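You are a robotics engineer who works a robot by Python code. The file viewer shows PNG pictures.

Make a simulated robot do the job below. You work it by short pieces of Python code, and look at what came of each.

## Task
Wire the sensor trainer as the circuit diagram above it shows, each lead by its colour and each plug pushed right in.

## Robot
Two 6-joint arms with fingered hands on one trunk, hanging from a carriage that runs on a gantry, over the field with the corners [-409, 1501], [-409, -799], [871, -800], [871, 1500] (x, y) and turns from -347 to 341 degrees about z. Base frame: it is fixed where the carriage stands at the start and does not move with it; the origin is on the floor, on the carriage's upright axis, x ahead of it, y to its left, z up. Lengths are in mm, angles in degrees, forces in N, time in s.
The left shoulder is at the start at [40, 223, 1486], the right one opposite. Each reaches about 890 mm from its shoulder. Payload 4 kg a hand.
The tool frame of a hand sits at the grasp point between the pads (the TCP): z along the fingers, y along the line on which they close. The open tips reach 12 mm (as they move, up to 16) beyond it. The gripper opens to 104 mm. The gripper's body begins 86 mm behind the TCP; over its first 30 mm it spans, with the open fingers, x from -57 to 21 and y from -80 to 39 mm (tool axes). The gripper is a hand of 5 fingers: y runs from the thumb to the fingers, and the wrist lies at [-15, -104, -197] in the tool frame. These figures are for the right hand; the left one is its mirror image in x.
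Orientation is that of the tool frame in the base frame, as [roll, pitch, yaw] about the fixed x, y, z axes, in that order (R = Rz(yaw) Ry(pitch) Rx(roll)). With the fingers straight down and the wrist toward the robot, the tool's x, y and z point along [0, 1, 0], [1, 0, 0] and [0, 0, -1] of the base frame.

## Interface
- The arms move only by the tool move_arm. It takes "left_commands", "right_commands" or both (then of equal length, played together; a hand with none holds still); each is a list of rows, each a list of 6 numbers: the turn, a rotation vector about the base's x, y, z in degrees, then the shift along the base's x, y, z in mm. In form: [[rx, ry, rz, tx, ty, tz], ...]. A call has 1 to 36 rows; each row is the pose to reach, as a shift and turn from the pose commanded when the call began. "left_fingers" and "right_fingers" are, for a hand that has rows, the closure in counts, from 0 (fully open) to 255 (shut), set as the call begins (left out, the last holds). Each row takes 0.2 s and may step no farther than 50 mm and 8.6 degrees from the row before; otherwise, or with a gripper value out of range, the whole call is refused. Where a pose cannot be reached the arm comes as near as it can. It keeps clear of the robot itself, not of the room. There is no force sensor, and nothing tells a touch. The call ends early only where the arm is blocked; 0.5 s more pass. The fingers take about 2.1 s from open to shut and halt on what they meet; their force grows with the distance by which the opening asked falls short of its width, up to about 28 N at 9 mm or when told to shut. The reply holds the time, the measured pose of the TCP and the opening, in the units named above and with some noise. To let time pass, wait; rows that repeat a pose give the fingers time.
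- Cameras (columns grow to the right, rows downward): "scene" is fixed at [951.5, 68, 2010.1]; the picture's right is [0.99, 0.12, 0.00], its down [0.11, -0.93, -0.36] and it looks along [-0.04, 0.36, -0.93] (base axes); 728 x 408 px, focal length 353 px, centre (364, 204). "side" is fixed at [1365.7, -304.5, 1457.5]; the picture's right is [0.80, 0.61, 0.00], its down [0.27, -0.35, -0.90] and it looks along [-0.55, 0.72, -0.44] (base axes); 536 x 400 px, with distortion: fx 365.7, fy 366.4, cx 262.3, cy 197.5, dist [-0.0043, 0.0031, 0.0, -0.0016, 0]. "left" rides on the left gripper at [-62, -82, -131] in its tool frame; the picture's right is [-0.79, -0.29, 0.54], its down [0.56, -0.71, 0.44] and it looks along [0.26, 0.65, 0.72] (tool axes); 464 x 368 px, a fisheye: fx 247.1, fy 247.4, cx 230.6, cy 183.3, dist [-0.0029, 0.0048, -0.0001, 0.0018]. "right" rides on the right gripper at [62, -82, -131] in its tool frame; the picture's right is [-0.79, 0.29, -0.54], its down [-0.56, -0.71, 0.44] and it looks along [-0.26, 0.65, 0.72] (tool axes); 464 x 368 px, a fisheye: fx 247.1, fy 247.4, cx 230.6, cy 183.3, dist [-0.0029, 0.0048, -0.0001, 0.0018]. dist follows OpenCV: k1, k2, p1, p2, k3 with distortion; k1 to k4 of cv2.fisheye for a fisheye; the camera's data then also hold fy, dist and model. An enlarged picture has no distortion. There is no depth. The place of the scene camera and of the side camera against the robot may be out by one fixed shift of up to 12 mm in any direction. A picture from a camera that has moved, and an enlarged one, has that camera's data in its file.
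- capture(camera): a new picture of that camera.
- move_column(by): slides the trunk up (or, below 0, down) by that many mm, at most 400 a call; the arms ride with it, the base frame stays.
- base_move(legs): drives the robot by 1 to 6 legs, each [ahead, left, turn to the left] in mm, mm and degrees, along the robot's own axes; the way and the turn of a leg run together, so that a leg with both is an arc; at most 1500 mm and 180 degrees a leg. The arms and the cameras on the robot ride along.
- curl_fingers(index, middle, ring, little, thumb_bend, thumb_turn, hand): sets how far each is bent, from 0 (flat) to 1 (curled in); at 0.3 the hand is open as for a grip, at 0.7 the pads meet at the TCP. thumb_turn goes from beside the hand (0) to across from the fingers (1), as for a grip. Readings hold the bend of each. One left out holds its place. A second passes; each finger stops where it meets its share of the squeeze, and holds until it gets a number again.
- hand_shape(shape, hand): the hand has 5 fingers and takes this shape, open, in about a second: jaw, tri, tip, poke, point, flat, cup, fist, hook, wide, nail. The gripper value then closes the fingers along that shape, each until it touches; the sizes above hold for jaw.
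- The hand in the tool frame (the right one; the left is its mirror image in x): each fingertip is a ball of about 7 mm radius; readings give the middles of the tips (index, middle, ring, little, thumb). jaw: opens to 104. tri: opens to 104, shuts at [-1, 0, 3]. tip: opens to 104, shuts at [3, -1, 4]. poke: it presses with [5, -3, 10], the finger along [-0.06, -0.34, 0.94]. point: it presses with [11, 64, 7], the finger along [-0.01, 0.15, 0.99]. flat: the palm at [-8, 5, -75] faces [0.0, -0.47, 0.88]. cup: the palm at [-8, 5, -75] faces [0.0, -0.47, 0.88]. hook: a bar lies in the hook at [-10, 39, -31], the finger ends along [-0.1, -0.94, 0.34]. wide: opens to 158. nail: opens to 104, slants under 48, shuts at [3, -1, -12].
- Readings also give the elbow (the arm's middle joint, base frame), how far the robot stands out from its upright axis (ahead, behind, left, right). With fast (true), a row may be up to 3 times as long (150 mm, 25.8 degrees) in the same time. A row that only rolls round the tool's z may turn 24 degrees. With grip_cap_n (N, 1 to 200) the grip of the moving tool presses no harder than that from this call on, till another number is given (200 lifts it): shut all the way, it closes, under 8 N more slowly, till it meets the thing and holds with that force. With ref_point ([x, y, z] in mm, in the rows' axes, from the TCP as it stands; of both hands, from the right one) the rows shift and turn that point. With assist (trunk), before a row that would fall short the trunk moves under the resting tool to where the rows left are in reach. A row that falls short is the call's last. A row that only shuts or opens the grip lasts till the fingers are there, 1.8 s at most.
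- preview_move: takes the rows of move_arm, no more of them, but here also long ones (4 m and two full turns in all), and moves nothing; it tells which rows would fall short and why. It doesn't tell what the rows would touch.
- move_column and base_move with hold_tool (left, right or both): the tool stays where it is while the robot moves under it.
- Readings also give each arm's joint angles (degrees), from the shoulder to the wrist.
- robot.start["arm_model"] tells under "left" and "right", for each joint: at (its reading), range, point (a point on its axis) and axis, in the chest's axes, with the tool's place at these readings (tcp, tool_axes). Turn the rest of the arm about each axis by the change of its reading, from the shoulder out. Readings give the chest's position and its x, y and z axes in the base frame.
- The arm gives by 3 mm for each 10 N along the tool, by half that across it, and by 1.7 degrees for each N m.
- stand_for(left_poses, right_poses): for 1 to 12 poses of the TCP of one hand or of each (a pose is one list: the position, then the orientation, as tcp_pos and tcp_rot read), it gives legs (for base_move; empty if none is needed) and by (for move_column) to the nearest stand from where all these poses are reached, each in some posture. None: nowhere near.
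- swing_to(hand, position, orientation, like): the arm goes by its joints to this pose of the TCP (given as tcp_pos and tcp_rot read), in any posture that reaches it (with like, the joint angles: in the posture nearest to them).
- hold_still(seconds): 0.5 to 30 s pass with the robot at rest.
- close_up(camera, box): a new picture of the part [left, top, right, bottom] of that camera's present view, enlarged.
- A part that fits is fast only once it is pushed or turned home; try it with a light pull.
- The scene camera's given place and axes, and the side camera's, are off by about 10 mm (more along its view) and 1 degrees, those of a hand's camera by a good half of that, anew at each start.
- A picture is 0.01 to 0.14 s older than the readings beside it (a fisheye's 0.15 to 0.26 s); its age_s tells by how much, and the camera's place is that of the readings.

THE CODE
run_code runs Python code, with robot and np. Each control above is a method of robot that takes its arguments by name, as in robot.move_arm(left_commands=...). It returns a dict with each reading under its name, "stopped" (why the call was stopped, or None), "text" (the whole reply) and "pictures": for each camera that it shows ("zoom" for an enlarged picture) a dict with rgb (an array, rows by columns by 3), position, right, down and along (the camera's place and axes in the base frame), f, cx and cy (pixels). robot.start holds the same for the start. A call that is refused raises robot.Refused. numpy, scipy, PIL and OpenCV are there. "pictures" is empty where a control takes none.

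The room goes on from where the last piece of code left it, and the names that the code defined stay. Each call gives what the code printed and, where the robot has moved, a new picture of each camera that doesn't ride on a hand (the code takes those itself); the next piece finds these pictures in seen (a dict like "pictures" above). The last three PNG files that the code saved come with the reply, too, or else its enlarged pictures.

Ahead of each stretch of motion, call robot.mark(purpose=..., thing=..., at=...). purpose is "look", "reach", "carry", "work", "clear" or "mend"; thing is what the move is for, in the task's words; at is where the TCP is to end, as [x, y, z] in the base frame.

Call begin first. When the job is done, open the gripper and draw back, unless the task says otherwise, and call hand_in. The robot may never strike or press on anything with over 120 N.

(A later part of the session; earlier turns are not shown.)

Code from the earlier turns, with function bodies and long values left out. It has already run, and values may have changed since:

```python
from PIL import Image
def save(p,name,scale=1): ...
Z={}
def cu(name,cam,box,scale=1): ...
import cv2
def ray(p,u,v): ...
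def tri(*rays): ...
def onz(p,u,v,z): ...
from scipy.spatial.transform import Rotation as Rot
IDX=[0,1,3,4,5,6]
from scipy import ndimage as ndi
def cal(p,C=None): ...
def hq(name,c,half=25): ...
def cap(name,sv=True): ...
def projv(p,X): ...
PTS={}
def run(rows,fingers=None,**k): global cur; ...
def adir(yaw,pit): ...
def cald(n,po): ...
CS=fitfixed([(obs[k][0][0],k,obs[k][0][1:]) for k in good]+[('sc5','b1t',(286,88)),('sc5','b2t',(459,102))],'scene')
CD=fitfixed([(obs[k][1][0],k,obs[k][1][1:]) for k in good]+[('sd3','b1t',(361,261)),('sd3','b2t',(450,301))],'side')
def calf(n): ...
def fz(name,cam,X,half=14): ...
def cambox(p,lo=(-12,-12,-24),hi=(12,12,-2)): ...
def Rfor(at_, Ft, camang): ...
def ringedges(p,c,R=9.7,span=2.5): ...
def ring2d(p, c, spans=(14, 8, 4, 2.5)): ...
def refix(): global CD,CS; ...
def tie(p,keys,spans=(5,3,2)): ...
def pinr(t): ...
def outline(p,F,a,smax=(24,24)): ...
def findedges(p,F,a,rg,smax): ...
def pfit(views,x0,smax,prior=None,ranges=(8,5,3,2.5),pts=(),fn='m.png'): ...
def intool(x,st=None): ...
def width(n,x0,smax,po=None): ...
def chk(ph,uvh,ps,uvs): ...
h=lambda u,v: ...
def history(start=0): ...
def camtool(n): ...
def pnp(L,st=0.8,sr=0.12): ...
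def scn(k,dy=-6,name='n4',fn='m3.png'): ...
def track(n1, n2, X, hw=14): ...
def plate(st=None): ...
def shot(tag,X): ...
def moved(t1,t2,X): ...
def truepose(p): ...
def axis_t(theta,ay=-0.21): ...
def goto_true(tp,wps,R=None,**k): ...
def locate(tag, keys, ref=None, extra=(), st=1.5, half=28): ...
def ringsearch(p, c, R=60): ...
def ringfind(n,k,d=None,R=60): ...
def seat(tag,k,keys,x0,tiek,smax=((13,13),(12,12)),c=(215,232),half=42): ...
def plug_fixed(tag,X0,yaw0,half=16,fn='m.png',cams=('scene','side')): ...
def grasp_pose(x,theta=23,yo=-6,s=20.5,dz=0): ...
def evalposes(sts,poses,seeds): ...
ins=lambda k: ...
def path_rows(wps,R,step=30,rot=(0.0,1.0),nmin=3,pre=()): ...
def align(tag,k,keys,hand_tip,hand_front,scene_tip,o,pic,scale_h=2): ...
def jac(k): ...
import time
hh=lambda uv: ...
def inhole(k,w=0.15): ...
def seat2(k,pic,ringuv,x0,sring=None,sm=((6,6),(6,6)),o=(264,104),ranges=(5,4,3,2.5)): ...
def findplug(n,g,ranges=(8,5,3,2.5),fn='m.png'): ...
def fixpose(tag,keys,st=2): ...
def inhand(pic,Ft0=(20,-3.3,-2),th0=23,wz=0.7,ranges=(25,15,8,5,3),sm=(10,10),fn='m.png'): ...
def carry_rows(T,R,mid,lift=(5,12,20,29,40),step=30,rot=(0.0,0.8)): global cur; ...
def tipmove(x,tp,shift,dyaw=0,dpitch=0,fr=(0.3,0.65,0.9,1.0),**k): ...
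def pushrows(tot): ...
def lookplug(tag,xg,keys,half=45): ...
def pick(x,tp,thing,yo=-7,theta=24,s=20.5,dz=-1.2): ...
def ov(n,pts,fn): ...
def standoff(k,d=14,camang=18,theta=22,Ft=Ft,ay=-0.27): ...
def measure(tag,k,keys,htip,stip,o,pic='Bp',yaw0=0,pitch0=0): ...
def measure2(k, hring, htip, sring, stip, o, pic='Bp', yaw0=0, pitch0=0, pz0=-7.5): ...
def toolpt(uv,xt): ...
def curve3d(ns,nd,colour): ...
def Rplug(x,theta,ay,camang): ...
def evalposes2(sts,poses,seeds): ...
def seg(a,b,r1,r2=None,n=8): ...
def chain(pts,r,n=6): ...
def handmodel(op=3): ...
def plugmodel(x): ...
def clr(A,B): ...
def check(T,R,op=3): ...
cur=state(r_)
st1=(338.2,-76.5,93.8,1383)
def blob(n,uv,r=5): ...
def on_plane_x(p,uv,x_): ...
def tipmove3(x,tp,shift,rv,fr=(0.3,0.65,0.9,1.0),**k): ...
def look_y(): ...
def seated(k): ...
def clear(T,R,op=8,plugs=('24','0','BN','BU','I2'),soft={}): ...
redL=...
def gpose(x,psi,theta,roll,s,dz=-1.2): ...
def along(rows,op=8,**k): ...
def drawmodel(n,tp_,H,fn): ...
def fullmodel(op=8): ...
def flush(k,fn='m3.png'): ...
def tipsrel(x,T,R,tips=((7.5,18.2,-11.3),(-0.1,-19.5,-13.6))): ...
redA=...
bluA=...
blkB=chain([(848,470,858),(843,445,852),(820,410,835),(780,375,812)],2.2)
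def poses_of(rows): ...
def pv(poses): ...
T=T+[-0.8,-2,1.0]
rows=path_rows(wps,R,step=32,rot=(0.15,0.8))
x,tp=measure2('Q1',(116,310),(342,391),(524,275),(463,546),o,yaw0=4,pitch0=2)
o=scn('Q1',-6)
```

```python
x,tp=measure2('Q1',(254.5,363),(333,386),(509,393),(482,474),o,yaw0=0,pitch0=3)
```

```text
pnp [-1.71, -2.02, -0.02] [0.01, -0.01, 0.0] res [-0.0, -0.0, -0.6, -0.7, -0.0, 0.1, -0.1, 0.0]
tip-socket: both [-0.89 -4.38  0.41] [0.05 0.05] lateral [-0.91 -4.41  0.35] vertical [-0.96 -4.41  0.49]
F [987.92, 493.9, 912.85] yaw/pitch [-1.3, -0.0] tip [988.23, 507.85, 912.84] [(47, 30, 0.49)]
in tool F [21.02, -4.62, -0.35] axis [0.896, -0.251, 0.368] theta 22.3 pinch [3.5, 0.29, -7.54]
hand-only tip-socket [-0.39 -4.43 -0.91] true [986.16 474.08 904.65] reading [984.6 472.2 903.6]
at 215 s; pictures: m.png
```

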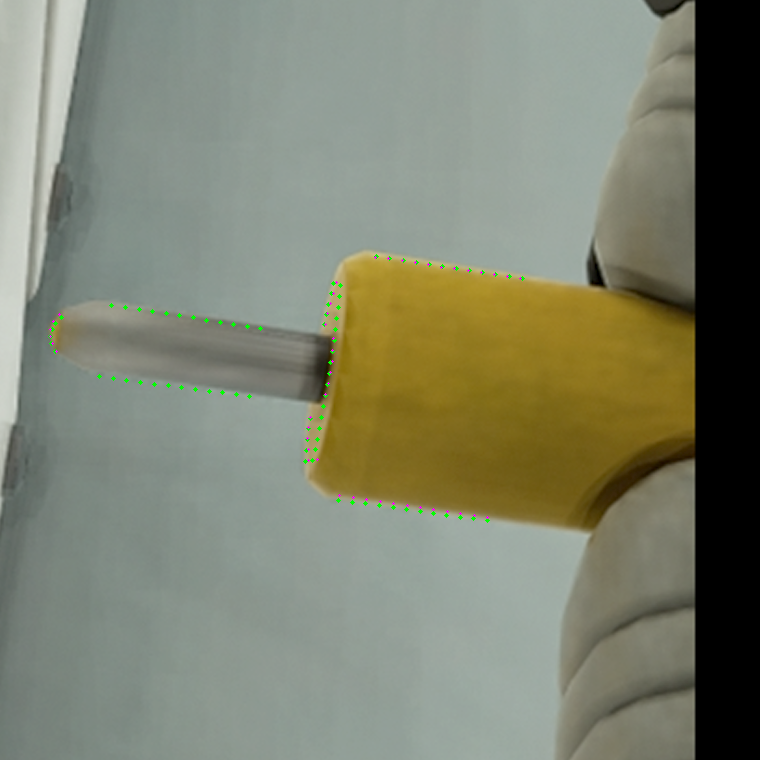

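```python
robot.mark(purpose='work',thing='first yellow plug into socket Q1',at=[float(v) for v in cur['p']+[0,18,0]])
run([[0,0,0,0.5,1.5,-0.1],[0,0,0,0.5,3.3,-0.1],[0,0,0,0.5,5.2,-0.1],[0,0,0,0.5,6.9,0]])
time.sleep(0.4)
hq('Bp',(200,232),38);save(Z['Bp'],'m2.png',2);o=scn('Q1',-6)
```

```text
t 216.1 p [986.4 481.4 903.2] rot [-173.2, -20.5, 71.8] w 6.2 tips [  6.4   7.6 -12.1] [  0.7 -13.1 -13.1] q [ 27.  32.   0.  47.  -6. -64. 107.] chest z 1385.0 stopped None
  ! right joints allow a turn about the tool's z of: [20.0, -70.0]
crop origin [264 104]
at 216 s; pictures: scene, side, m2.png, m3.png
```

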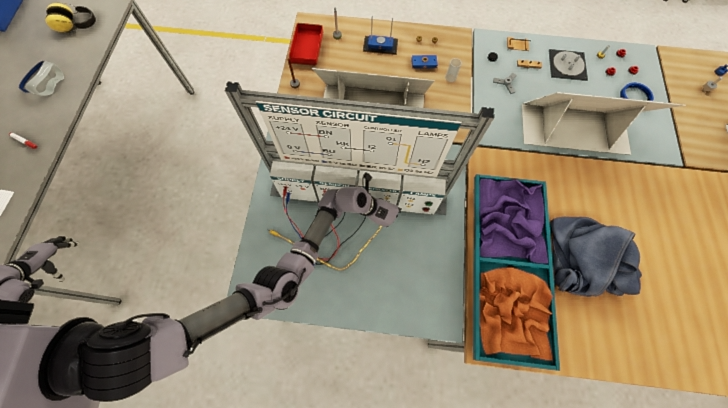

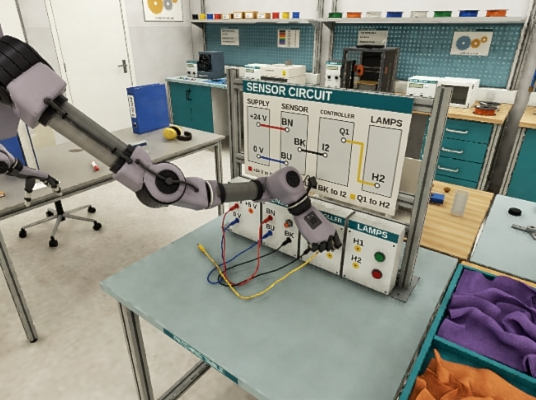

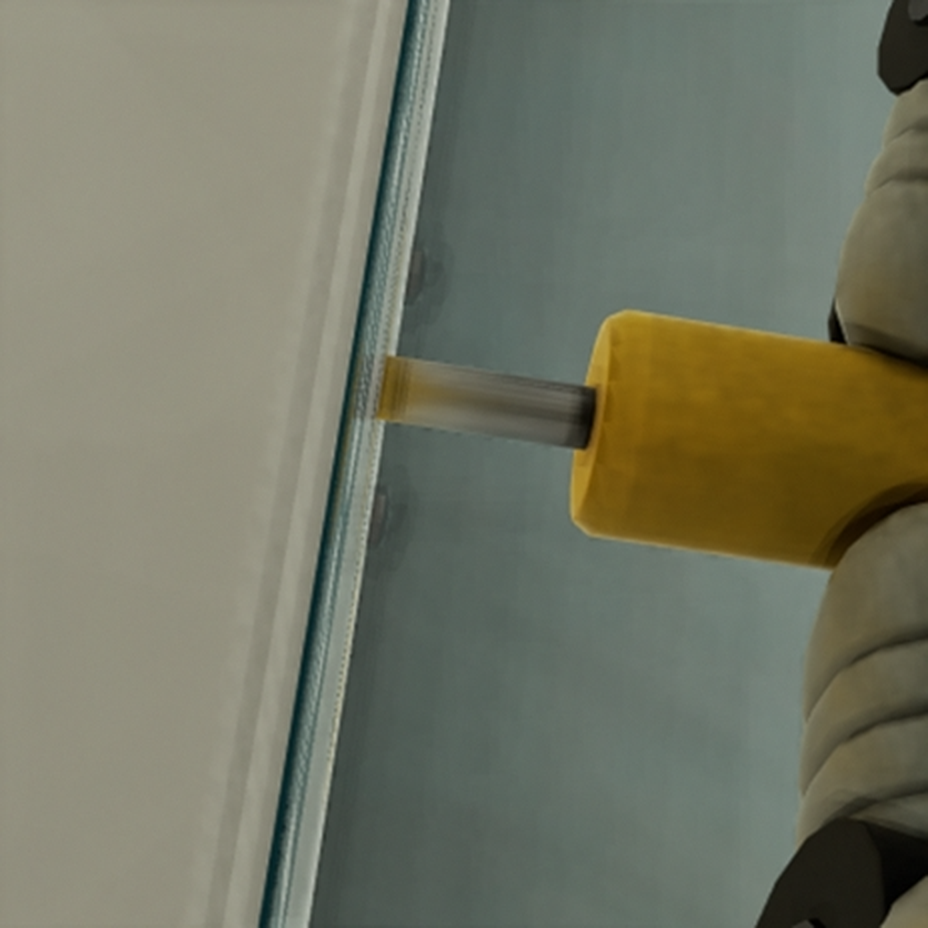

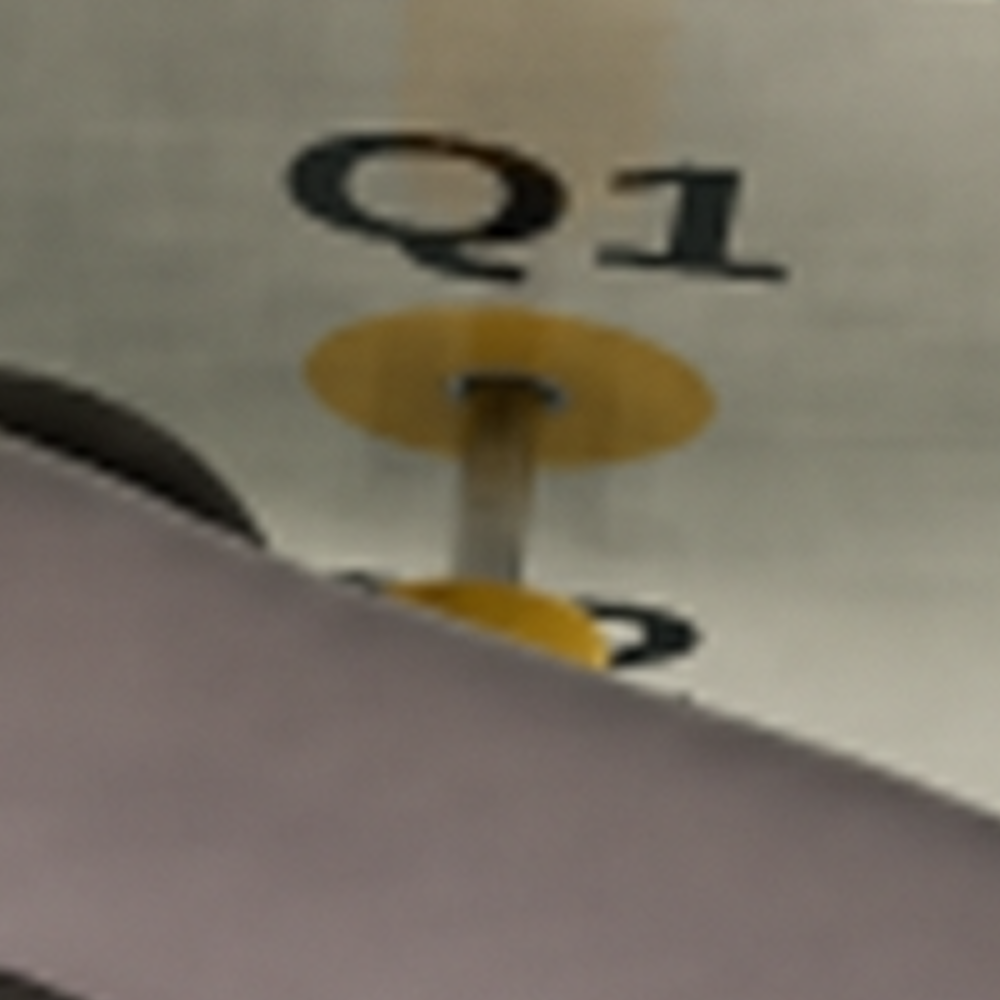

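```python
XP=plate();shot('p0',XP)
run(pushrows((-3.0,22.8,5.8)),fingers=255,grip_cap_n=24)
time.sleep(0.4)
shot('p1',XP);print('moved',moved('p0','p1',XP))
cap('b2');o=scn('Q1',-6)
```

```text
t 218.1 p [985.6 493.3 905.9] rot [-173.4, -20.2, 71.0] w 3.8 tips [  6.4   7.6 -12.1] [ -1.8 -11.2 -14.2] q [ 33.  31.   0.  40.  -9. -62. 107.] chest z 1384.3 stopped None
  ! right joints allow a turn about the tool's z of: [10.0, -70.0]
moved [-0.92 15.42  2.93]
crop origin [264 104]
at 218 s; pictures: scene, side, b2.png, m3.png
```

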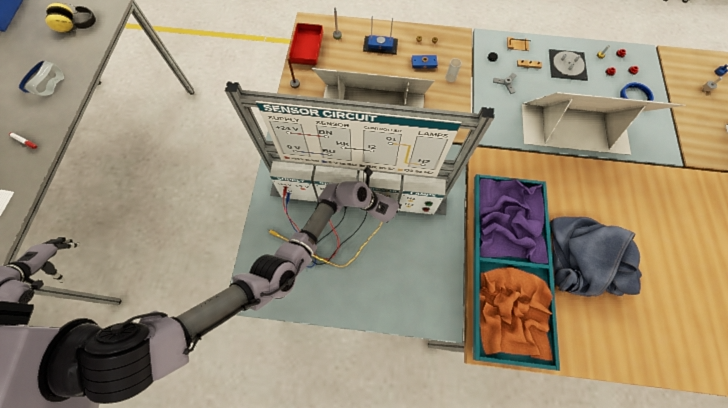

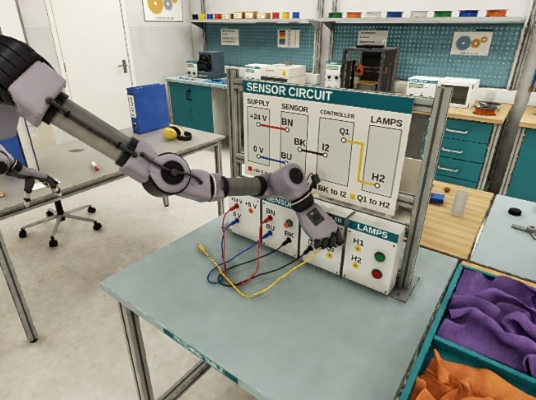

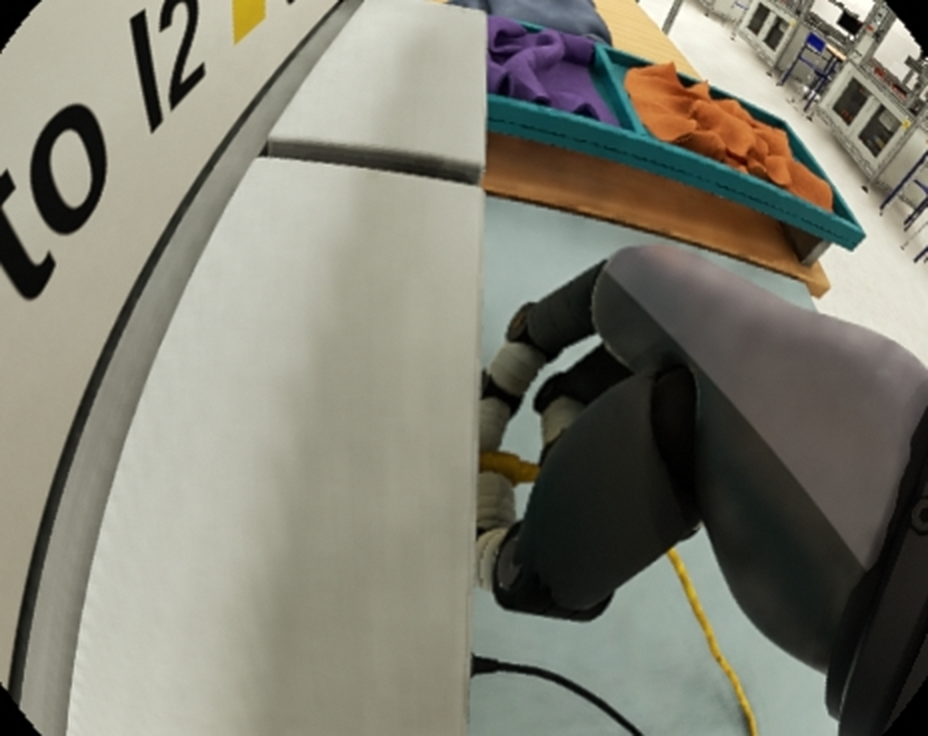

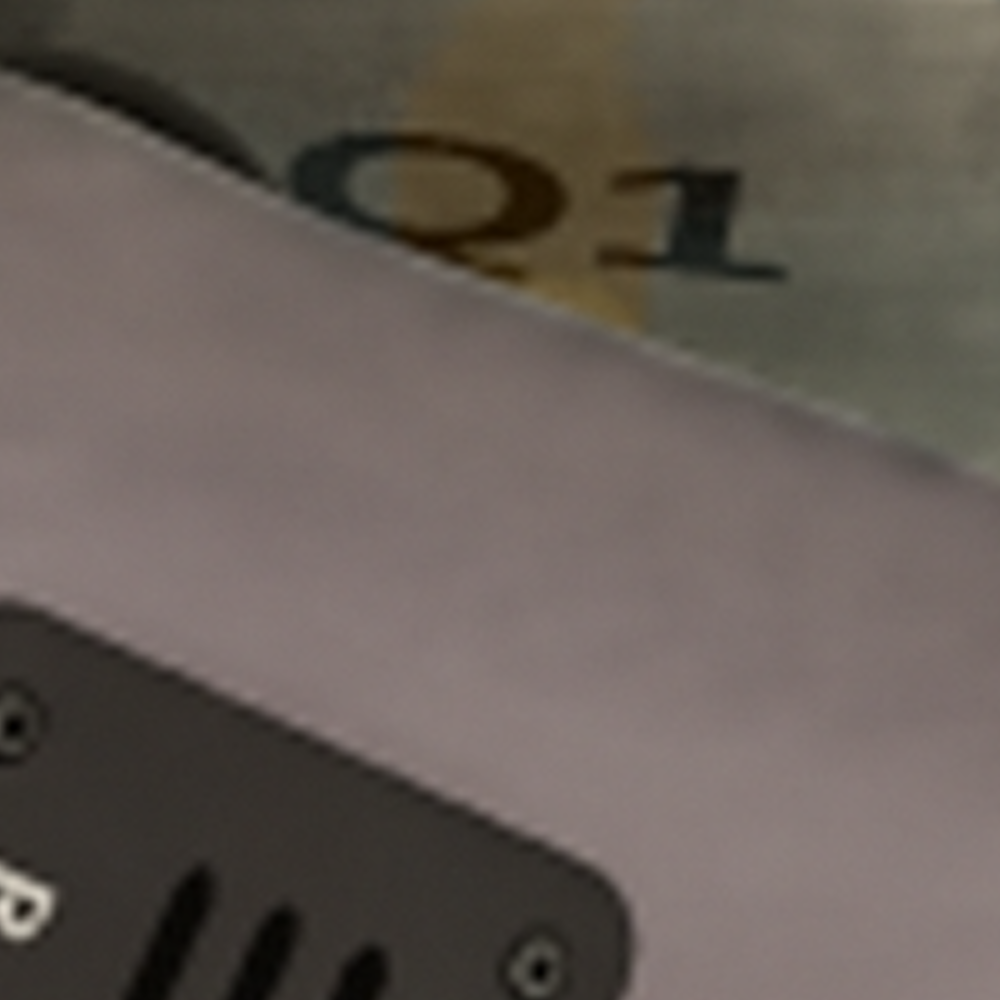

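```python
hq('Yp',(252,235),30);save(Z['Yp'],'m2.png',2)
im=Z['Yp']['rgb'];p=cal(Z['Yp']);tpn=truepose(p)
# true pose now: plate triangulated by the fixed cameras
def plate_true(tag):
    out=[]
    for t_ in ((-29.09,4.36,-113.36),(-4.6,4.56,-113.9)):
        X=cur['p']+cur['R']@np.array(t_);rs=[]
        for s_ in 'ab':
            n=tag+s_;uv=projv(calf(n),X);im=Z[n]['rgb'].astype(float).mean(2)
            k_=np.zeros((11,11));yy,xx=np.mgrid[-5:6,-5:6];rr=np.hypot(xx,yy);k_=np.exp(-(rr-2.6)**2/1.2)-0.9*np.exp(-rr**2/2.5)-0.45*np.exp(-(rr-4.8)**2/1.2);k_-=k_.mean()
            c=ndi.correlate(im,k_);u,v=int(round(uv[0])),int(round(uv[1]));w=c[v-12:v+13,u-12:u+13];j,i=np.unravel_index(w.argmax(),w.shape);uu,vv=u-12+i,v-12+j
            dx=0.5*(c[vv,uu-1]-c[vv,uu+1])/(c[vv,uu-1]-2*c[vv,uu]+c[vv,uu+1]);dy=0.5*(c[vv-1,uu]-c[vv+1,uu])/(c[vv-1,uu]-2*c[vv,uu]+c[vv+1,uu])
            rs.append(ray(calf(n),uu+dx,vv+dy))
        Xt,e=tri(*rs);print(' screw',(Xt-X).round(2),np.round(e,2));out.append(Xt-X)
    return np.mean(out,0)
d_=plate_true('p1')
sh=cur['p']+d_-tpn['p'];p['position']=p['position']+sh;print(sh,p['position'])
im=cv2.resize((255*(Z['Yp']['rgb']/255.)**0.7).astype(np.uint8),(928,928),interpolation=cv2.INTER_CUBIC)
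for y_,r_,col in ((-30,5.2,(0,255,0)),(-43.5,2.8,(255,0,255))):
    for t in np.radians(np.arange(0,360,10)):
        q=projv(p,PTS['Q1']+[r_*np.cos(t),y_,r_*np.sin(t)])*2+0.5;cv2.circle(im,(int(q[0]),int(q[1])),2,col,-1)
Image.fromarray(im).save('m2.png');print(np.linalg.norm(projv(p,PTS['Q1']+[0,-30,0])-projv(p,PTS['Q1']+[0,-31,0]))*2)
```

```text
screw [ 0.98  1.3  -1.46] [0.11 0.11]
 screw [ 1.11  1.08 -1.92] [0.14 0.14]
[ 0.91  0.68 -0.74] [ 931.18  527.16 1059.77]
21.14591440902786
at 218 s; pictures: m2.png
```

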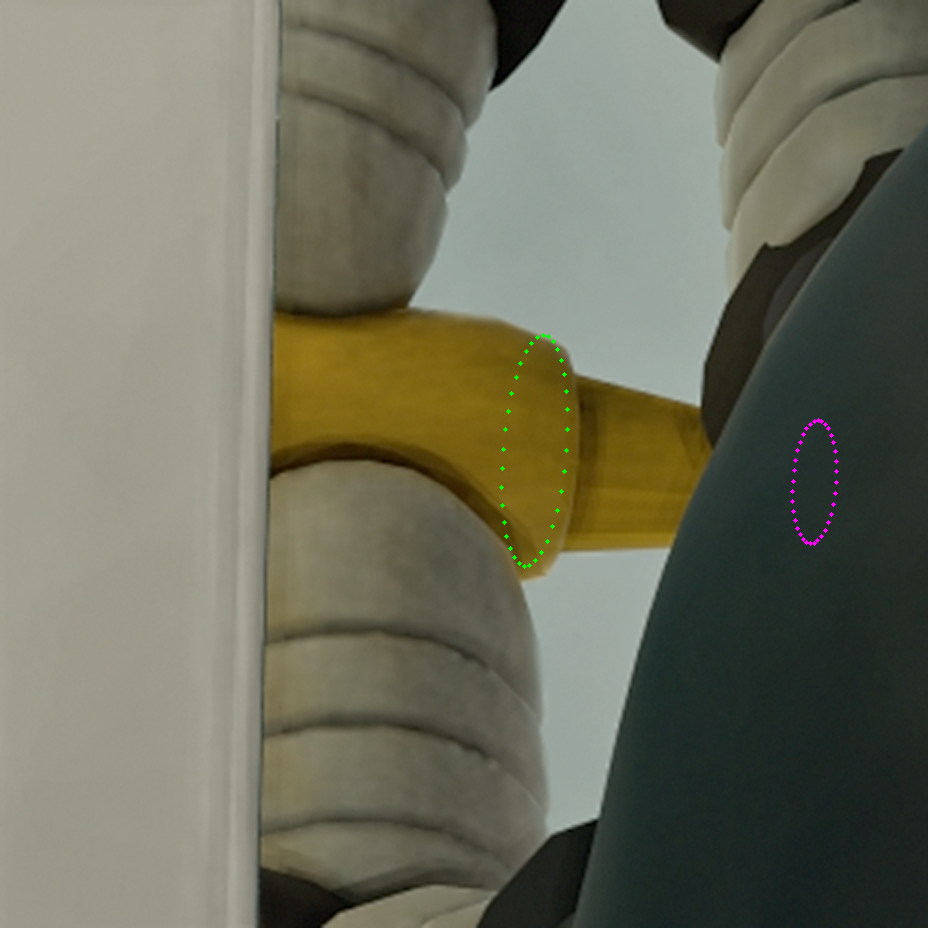

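```python
run([[0,0,0,0.7,-3.3,-1.1],[0,0,0,1.5,-7,-2.4],[0,0,0,2.1,-9.8,-3.3],[0,0,0,2.4,-11.8,-3.8]])
time.sleep(0.4)
shot('p2',XP);print('moved',moved('p0','p2',XP))
cu('cs','scene',[240,195,400,285]);cu('cd','side',[170,200,350,320])
```

```text
t 219.2 p [985.  491.5 904.6] rot [-173.2, -20.6, 71.4] w 3.3 tips [  6.8   7.  -10.9] [ -1.2 -10.9 -12.6] q [ 31.  31.   0.  42.  -8. -63. 107.] chest z 1384.4 stopped None
  ! right joints allow a turn about the tool's z of: [20.0, -70.0]
moved [-0.71 13.02  2.09]
cs (408, 728, 3) 1601.8 563.5 40.8
cd (396, 536, 3) 1088.4 274.3 11.8
at 219 s; pictures: scene, side, cs.png, cd.png
```

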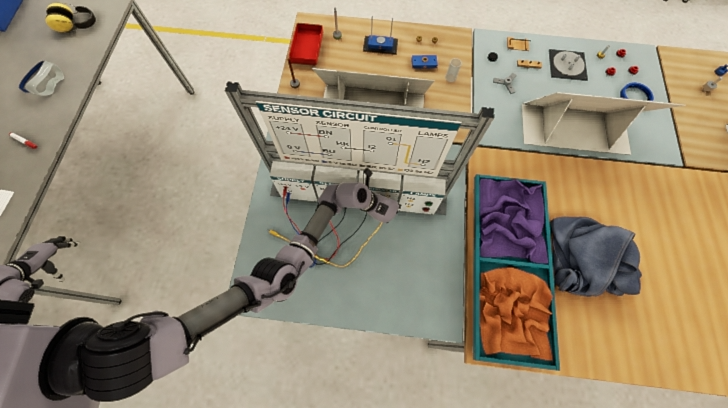

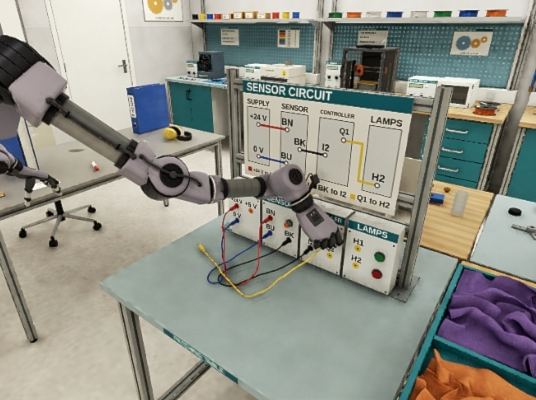

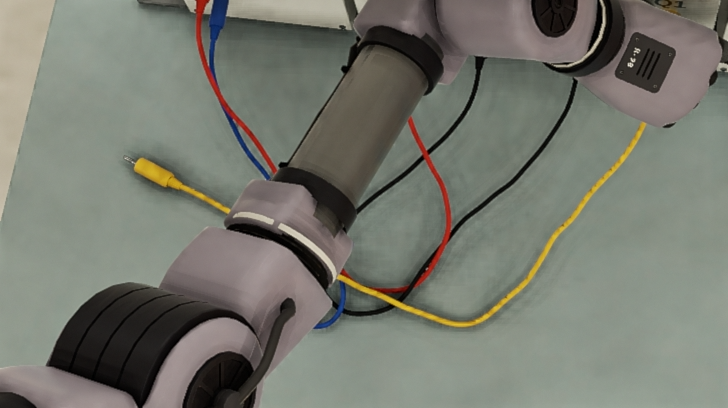

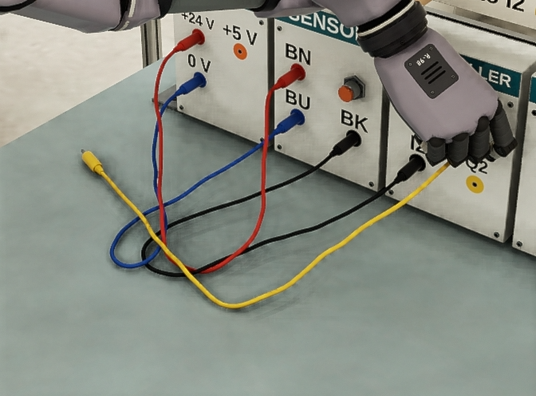

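```python
ps=calf('cs');Fk=onz(ps,136,164,803.4);Nk=onz(ps,171,181,803.4);yw=np.degrees(np.arctan2(-(Fk-Nk)[0],(Fk-Nk)[1]));print(Fk,yw)
xY1=findplug('y1s',(Fk[0],Fk[1],yw),ranges=(10,6,3,2.5),fn='m4.png')
fz('y1d','side',xY1[:3]-8*adir(xY1[3],0),14);p1=calf('y1s');p2=calf('y1d');p1['skip']=(1,);p2['skip']=(1,)
xx=pfit([p1,p2],xY1,[(26,26),(26,26)],ranges=(10,6,3,2.5))
Yp=[grasp_pose(xY1,24,-12,20.5,dz) for dz in (-1,27,90)]
TH,RH=standoff('H2',14,19,theta=22,Ft=np.array([21.2,-4.4,-1.5]),ay=-0.25);Hp=[(TH,RH),(TH+[0,37,5],RH)]
sts=[(x_,y_,h_,z_) for x_ in range(340,521,20) for y_ in range(-140,21,20) for h_ in (86,90,93.8,98,102,106) for z_ in (1384,)]
Q,mg=evalposes2(sts,Yp+Hp,[cur['q'][IDX],np.array([0,0,90,-40,-60,50.])])
sc_=np.minimum(mg.min(1),(Q[:,:,1].min(1)+11)*2);sc_=np.minimum(sc_,Q[:,3:,2].min(1)-15)
for i in np.argsort(-sc_)[:10]: print(sts[i],sc_[i].round(1),mg[i].round(),Q[i,0].round(),Q[i,4].round())
Q,mg=evalposes2([st1],Yp+Hp,[cur['q'][IDX],np.array([0,0,90,-40,-60,50.])]);print(mg.round(),Q.round())
```

```text
[582.38 381.03 803.4 ] 70.69969136062319
F [584.13, 381.23, 803.4] yaw/pitch [68.9, 0.0] tip [571.12, 386.26, 803.4] [(86, 86, 0.24)]
F [583.92, 381.19, 803.2] yaw/pitch [69.5, 1.3] tip [570.85, 386.07, 803.5] [(86, 86, 0.15), (80, 76, 0.25)]
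(400, -60, 106, 1384) 25.2 [27. 27. 25. 45. 38.] [-23.   4. 100. -16. -41.  69.] [ 14.  44.  40.  12. -53. 111.]
(400, -40, 106, 1384) 23.2 [26. 26. 23. 41. 47.] [-26.   3. 102. -17. -40.  70.] [  5.  46.  49.  16. -56. 115.]
(380, -40, 106, 1384) 23.1 [30. 30. 23. 45. 40.] [-27.   7. 102. -15. -39.  71.] [ 10.  46.  42.  16. -52. 111.]
(420, -80, 106, 1384) 23.1 [24. 24. 25. 46. 36.] [-19.   1.  97. -17. -42.  68.] [ 18.  42.  38.   8. -54. 111.]
(420, -60, 106, 1384) 22.3 [23. 23. 23. 42. 46.] [-22.   0.  99. -18. -41.  68.] [ 10.  44.  48.  12. -57. 115.]
(380, -20, 102, 1384) 22.3 [26. 26. 22. 47. 44.] [-27.   3. 103. -14. -39.  64.] [ 11.  44.  46.  13. -54. 110.]
(360, -20, 102, 1384) 21.9 [30. 30. 22. 49. 35.] [-28.   7. 103. -11. -38.  65.] [ 16.  44.  37.  13. -50. 106.]
(360, -20, 106, 1384) 21.6 [33. 33. 22. 45. 40.] [-31.  10. 103. -15. -37.  74.] [  6.  49.  42.  20. -50. 111.]
(360, 0, 98, 1384) 21.5 [26. 26. 21. 51. 39.] [-27.   3. 104. -10. -38.  57.] [ 17.  41.  41.  10. -52. 105.]
(400, -20, 106, 1384) 21.4 [25. 25. 21. 37. 44.] [-29.   2. 103. -19. -38.  70.] [ -2.  48.  56.  18. -56. 120.]
[[ 27.  28.  29. -46. -76.]] [[[-12.   4.  94.  -3. -43.  49.]
  [-13.   5. 100.  -2. -48.  49.]
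  [-13.   6. 112.  -1. -60.  49.]
  [ 48.  34.   2.  -4. -35.  94.]
  [ 51.  32.   2.  -5. -37.  92.]]]
at 219 s; pictures: m4.png, m.png
```

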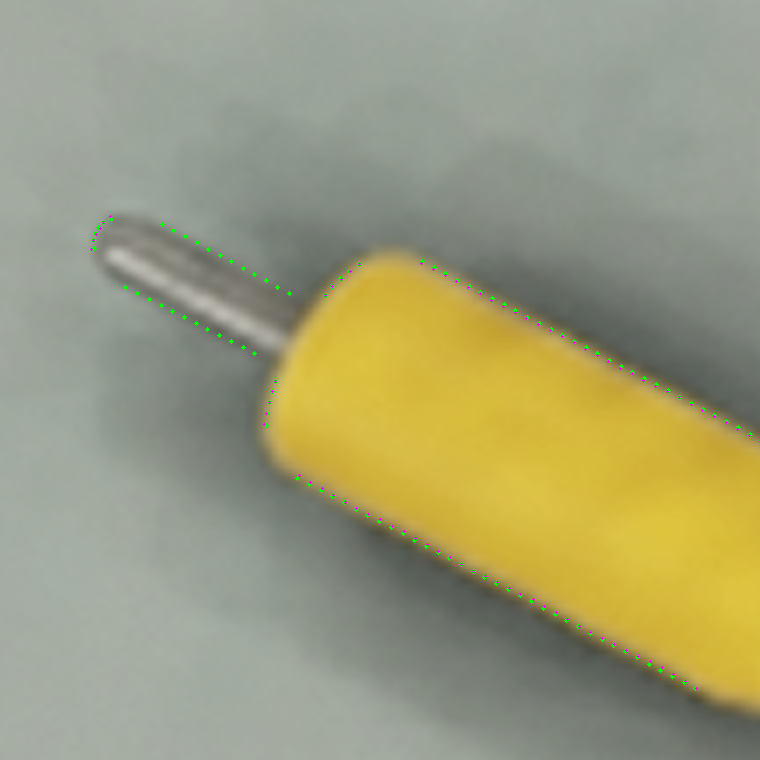

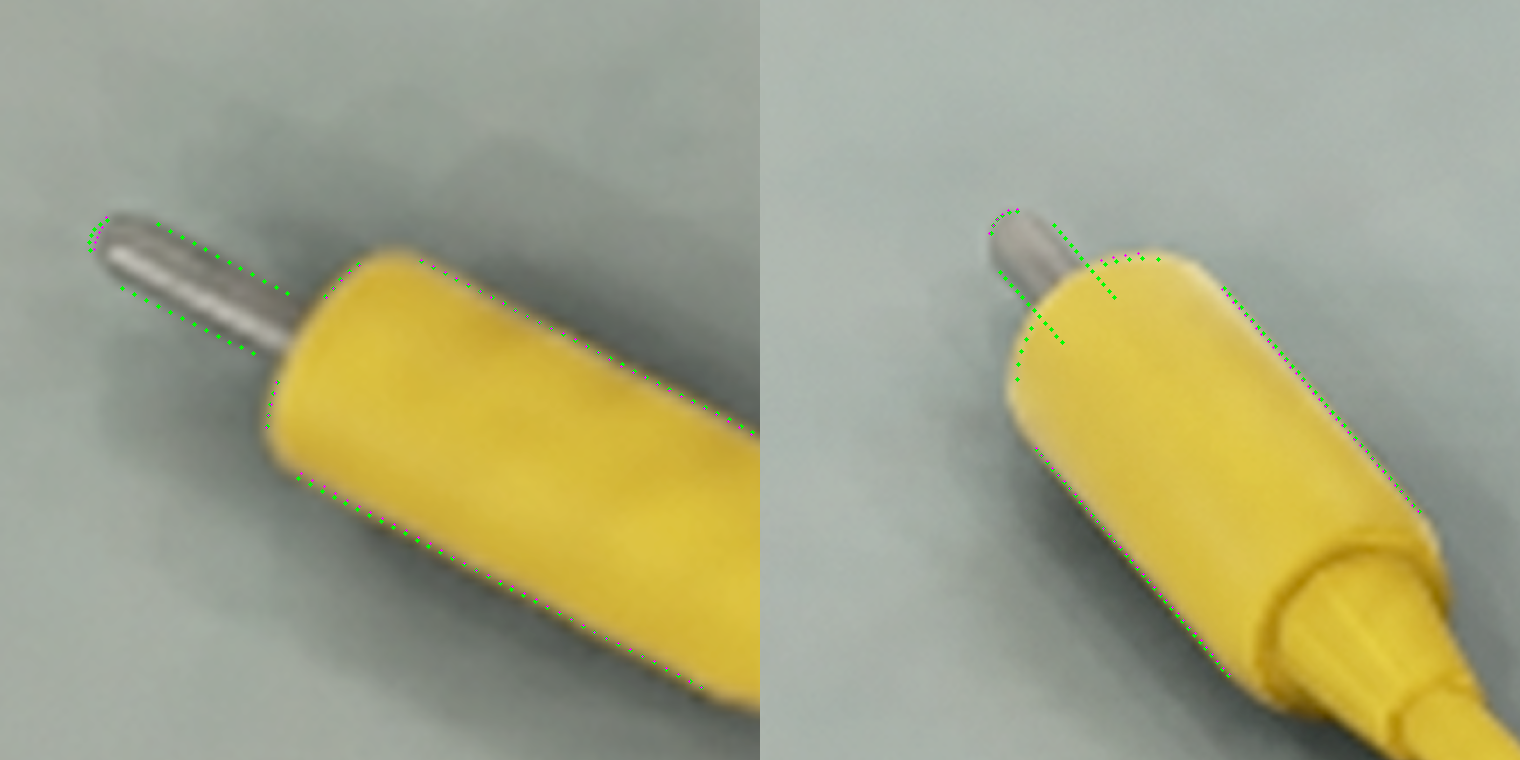

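```python
xY1=np.array([584.0,381.2,803.4,69.2,0])
yelL=chain([(988,468,914),(985,445,905),(965,390,860),(930,340,815),(880,290,800),(830,285,803),(760,315,812),(690,340,803),(640,360,800)],2.2)
soft=dict(redA=redA,bluA=bluA,red=redL,blkB=blkB,yel=yelL)
T,R=grasp_pose(xY1,24,-7,20.5,-1.2);print(T,clear(T,R,9,plugs=('0','24'),soft=soft))
T,R=grasp_pose(xY1,24,-7,20.5,26);T=T+[-0.5,-1,1]
c0=cur['p']-[0,1.5,0]
wps=[c0+[0,-9,16],c0+[-6,-44,42],(900,395,955),(740,362,935),(628,366,875),T]
rows=path_rows(wps,R,step=34,rot=(0.2,0.88))
along(rows,9,plugs=('0','24','BN','BU','BK','I2','Q1'),soft=soft)
Q,mg=evalposes2([st1],poses_of(rows),[cur['q'][IDX]]);print(mg.round(),Q[0,:,1].round())
print(robot.preview_move(right_commands=rows)['text'][:200])
```

```text
[602.06 372.55 792.55] {'panel': ('index', 86.7), 'table': ('index', 1.3), 'nose': ('back', 214.1), '0': ('index', 51.2), '24': ('back', 80.9), 'redA': ('back', 21.1), 'bluA': ('back', 10.9), 'red': ('back', 126.3), 'blkB': ('back', 99.0), 'yel': ('lit', 2.8)}
[985. 486. 913.] {'panel': ('thumb', 13.1), 'Q1': ('index', 6.8), 'yel': ('mid', 11.5)}
[985. 478. 923.] {}
[984. 466. 935.] {}
[980. 451. 945.] {}
[974. 437. 949.] {}
[958. 423. 952.] {}
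[935. 410. 954.] {}
[910. 399. 955.] {}
[886. 390. 955.] {}
[860. 382. 953.] {}
[833. 375. 951.] {}
[805. 369. 947.] {}
[778. 365. 942.] {}
[752. 362. 937.] {}
[726. 362. 932.] {}
[701. 363. 923.] {}
[677. 363. 911.] {}
[655. 364. 898.] {}
[638. 365. 885.] {}
[626. 366. 872.] {'redA': ('index', 7.7)}
[617. 368. 858.] {'redA': ('index', 5.9)}
[610. 369. 844.] {}
[605. 370. 831.] {}
[602. 372. 821.] {'bluA': ('index', 12.5)}
[[46. 46. 42. 38. 36. 35. 34. 34. 35. 37. 34. 31. 29. 28. 27. 27. 28. 30. 31. 33. 34. 32. 30. 30.]] [32. 33. 35. 37. 39. 41. 42. 43. 43. 42. 41. 39. 36. 32. 28. 24. 20. 16. 14. 12. 11.  9.  7.  7.]
every row is in reach
right fingertips at the last pose, as now bent (base frame): [[603.0, 379.0, 835.0], [630.0, 357.0, 872.0], [645.0, 347.0, 873.0], [659.0, 337.0, 872.0], [601.0, 359.0, 835.0]]
at 219 s; pictures: scene, side
```

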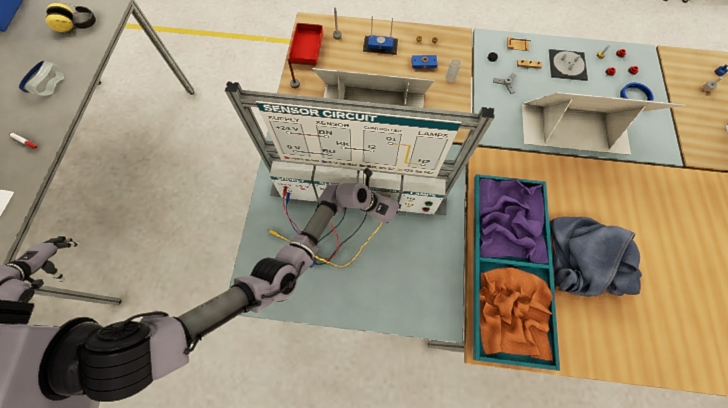

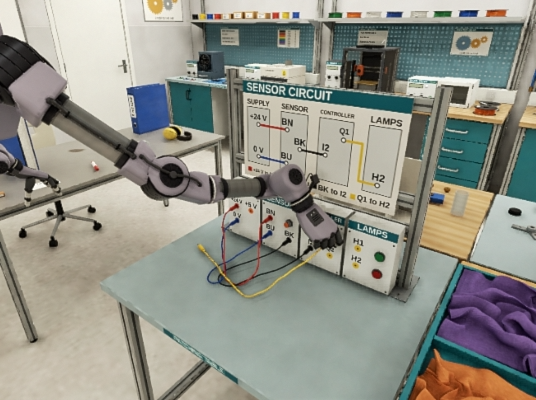

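```python
robot.mark(purpose='clear',thing='yellow plug in socket Q1',at=[float(v) for v in cur['p']+[0,-12,17]])
run([[0]*6],fingers=200,grip_cap_n=5)
c0=cur['p']
wps=[c0+[0,-8,17],c0+[-6,-44,42],(900,392,953),(740,352,932),(626,355,875),T]
rows=path_rows(wps,R,step=36,rot=(0.2,0.88))
t_=robot.preview_move(right_commands=rows)['text'];print(len(rows),t_[:100])
if t_.startswith('every row'):
    robot.mark(purpose='reach',thing='second yellow plug',at=[float(v) for v in T])
    run(rows);time.sleep(0.4)
    flush('Q1');cap('d0');print(cur['p']-T)
```

```text
t 220.9 p [985.4 492.  904.5] rot [-173.3, -20.6, 71.5] w 23.4 tips [  7.8  18.2 -11.9] [  0.3 -18.7 -13.1] q [ 31.  31.   0.  43.  -7. -63. 107.] chest z 1384.4 stopped None
  ! right joints allow a turn about the tool's z of: [20.0, -70.0]
24 every row is in reach
right fingertips at the last pose, as now bent (base frame): [[607.0, 389.0, 8
t 226.1 p [600.9 369.4 822.4] rot [-175.5, -22.5, 150.5] w 22.8 tips [  6.7  16.3 -11.6] [  0.3 -18.7 -13.1] q [-13.   7.   0. 101.   4. -49.  42.] chest z 1384.5 stopped None
  ! right joints allow a turn about the tool's z of: [120.0, -180.0]
[-0.66 -2.15  1.65]
at 226 s; pictures: scene, side, m3.png, d0.png
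```

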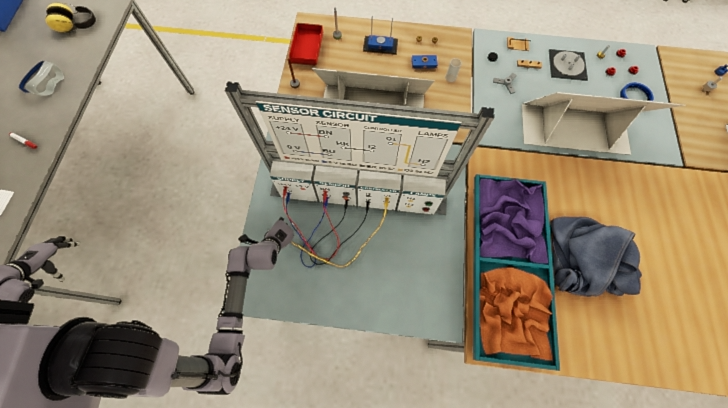

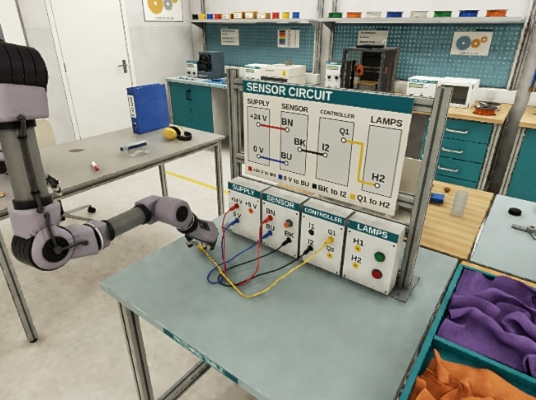

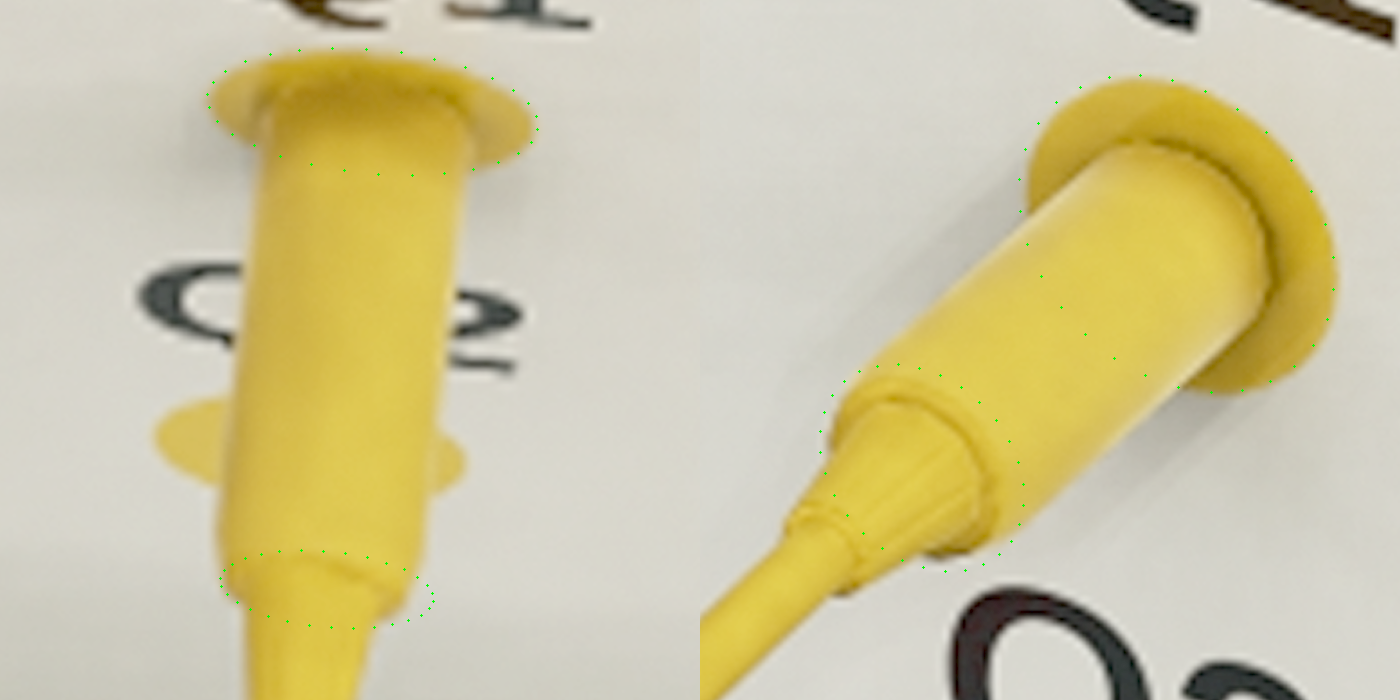

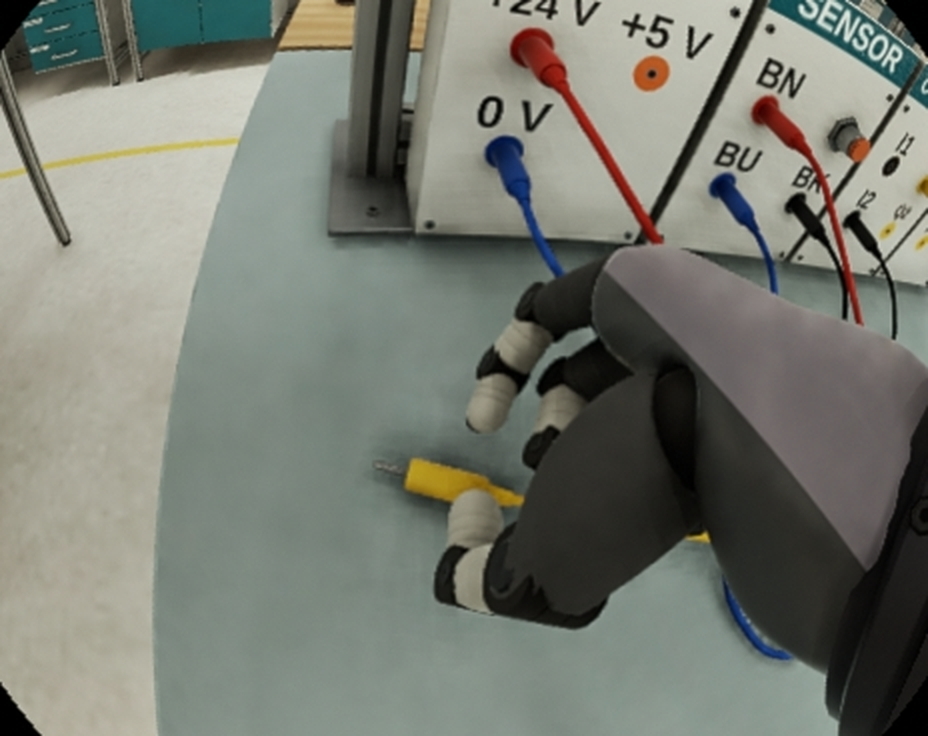

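```python
x,tp=lookplug('d2',xY1,['5','I1'])
T,R=grasp_pose(x,24,-7,20.5,-1.2);print(T-tp['p'],Rot.from_matrix(R@tp['R'].T).as_rotvec(degrees=True))
shot('p3',plate());d_=plate_true('p3');print(cur['p']+d_)
```

```text
ring d25 5 [-26.8, -1.9] scale -0.005 med 0.35 69 q 40.0
 ring d2I1 I1 [-11.4, -2.9] scale -0.009 med 0.13 72 q 40.0
pnp [4.57, 0.06, 0.04] [-0.02, -0.05, 0.1] res [0.3, -0.2, -0.3, 0.4, 2.3, 0.0, 0.0, -0.2, -0.4, 0.8]
F [584.36, 380.62, 803.4] yaw/pitch [69.1, -0.0] tip [571.33, 385.59, 803.4] [(71, 71, 0.15)]
true [603.26 368.2  822.53] reading [600.9 369.4 822.4] scene fit [584.  381.2 803.4  69.2   0. ]
[ -0.85   3.75 -29.97] [ 0.33  0.21 -0.23]
 screw [ 3.17 -0.45 -1.42] [0.02 0.02]
 screw [ 4.11 -3.72  5.55] [1.95 1.95]
[604.54 367.31 824.46]
at 226 s; pictures: d2r.png, m.png
```

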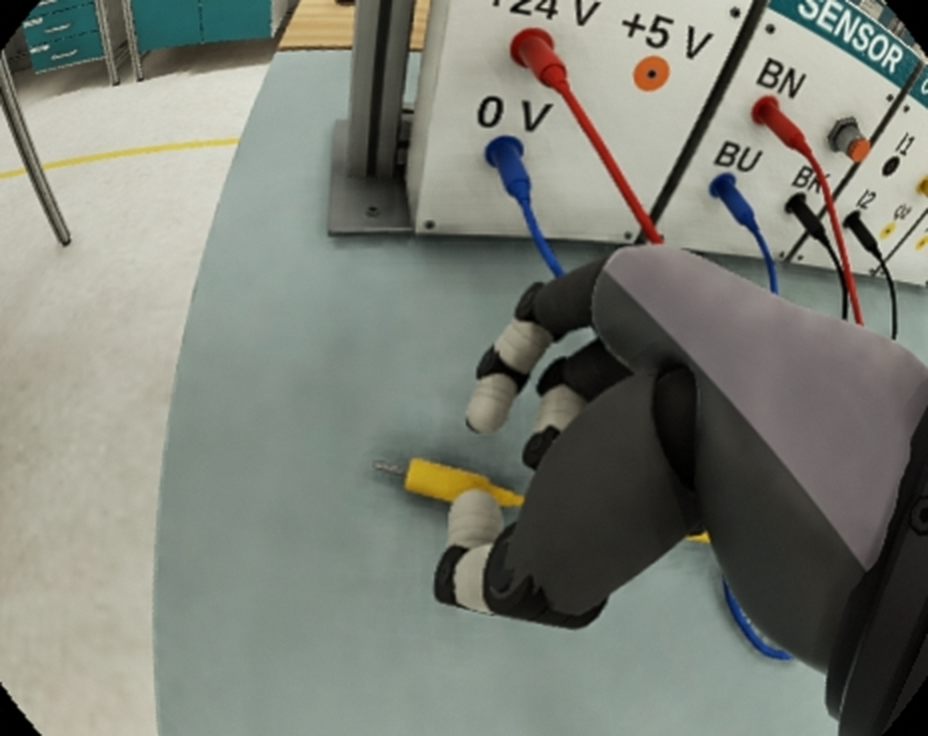

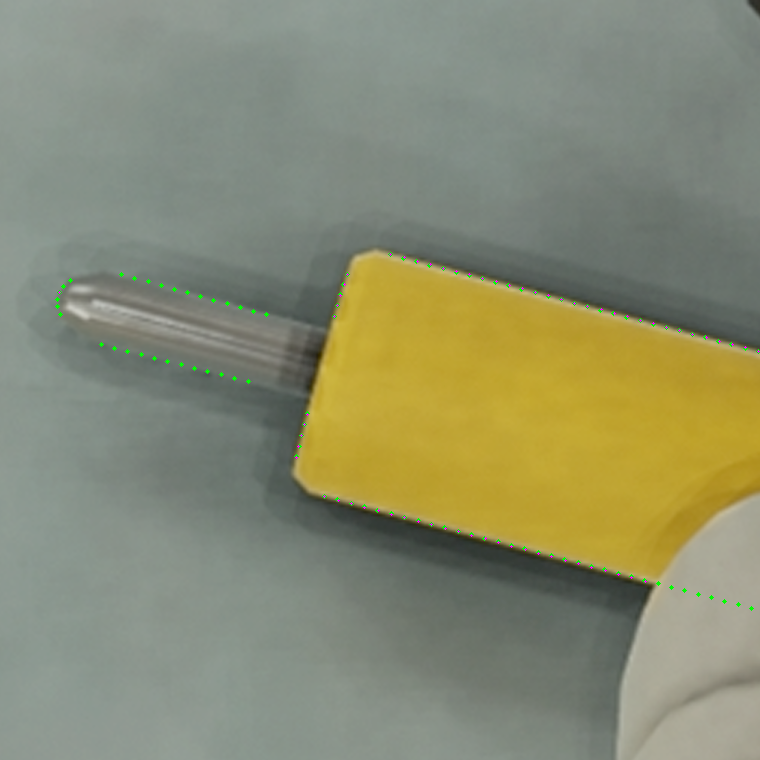

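```python
tpk=dict(p=tp['p']-[-0.3,-0.9,0.9],R=tp['R'])
pick(x,tpk,'second yellow plug',yo=-7,s=21)
Ft_,a_=inhand('Yp',Ft0=(21,-3,-1),th0=24)
print(robot.hold_still.__doc__ if False else '')
for nm,a1,b1 in (('red button',(428,209),(378.5,274)),('green button',(429,203),(380,257))):
    print(nm,tri(ray(cal(seen['scene'],CS),*a1),ray(cal(seen['side'],CD),*b1)))
```

```text
t 227.4 p [600.7 373.7 795.3] rot [-175.7, -23.3, 150.7] w 23.3 tips [  6.7  16.3 -11.6] [  0.8 -19.1 -12.8] q [-12.   7.   0.  94.   5. -43.  42.] chest z 1384.6 stopped None
  ! right joints allow a turn about the tool's z of: [150.0, -190.0]
t 228.9 p [600.8 373.3 795.4] rot [-175.6, -23.2, 150.6] w 8.4 tips [  6.8   8.9 -12.5] [  1.  -13.6 -14. ] q [-12.   6.   0.  94.   4. -44.  42.] chest z 1384.4 stopped None
  ! right joints allow a turn about the tool's z of: [150.0, -190.0]
F [580.5, 378.45, 803.62] yaw/pitch [75.4, 1.9] tip [567.01, 381.97, 804.09] [(38, 36, 0.12)]
in tool F [21.32, -4.05, -1.57] axis [0.901, -0.228, 0.369] theta 22.3 pinch [3.5, 0.45, -8.88]

red button (array([1136.8 ,  508.3 ,  862.09]), [0.7856877138517051, 0.7856877138515633])
green button (array([1131.83,  511.59,  912.33]), [0.03420659241101477, 0.034206592411309564])
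at 229 s; pictures: scene, side, m2.png, m.png
```

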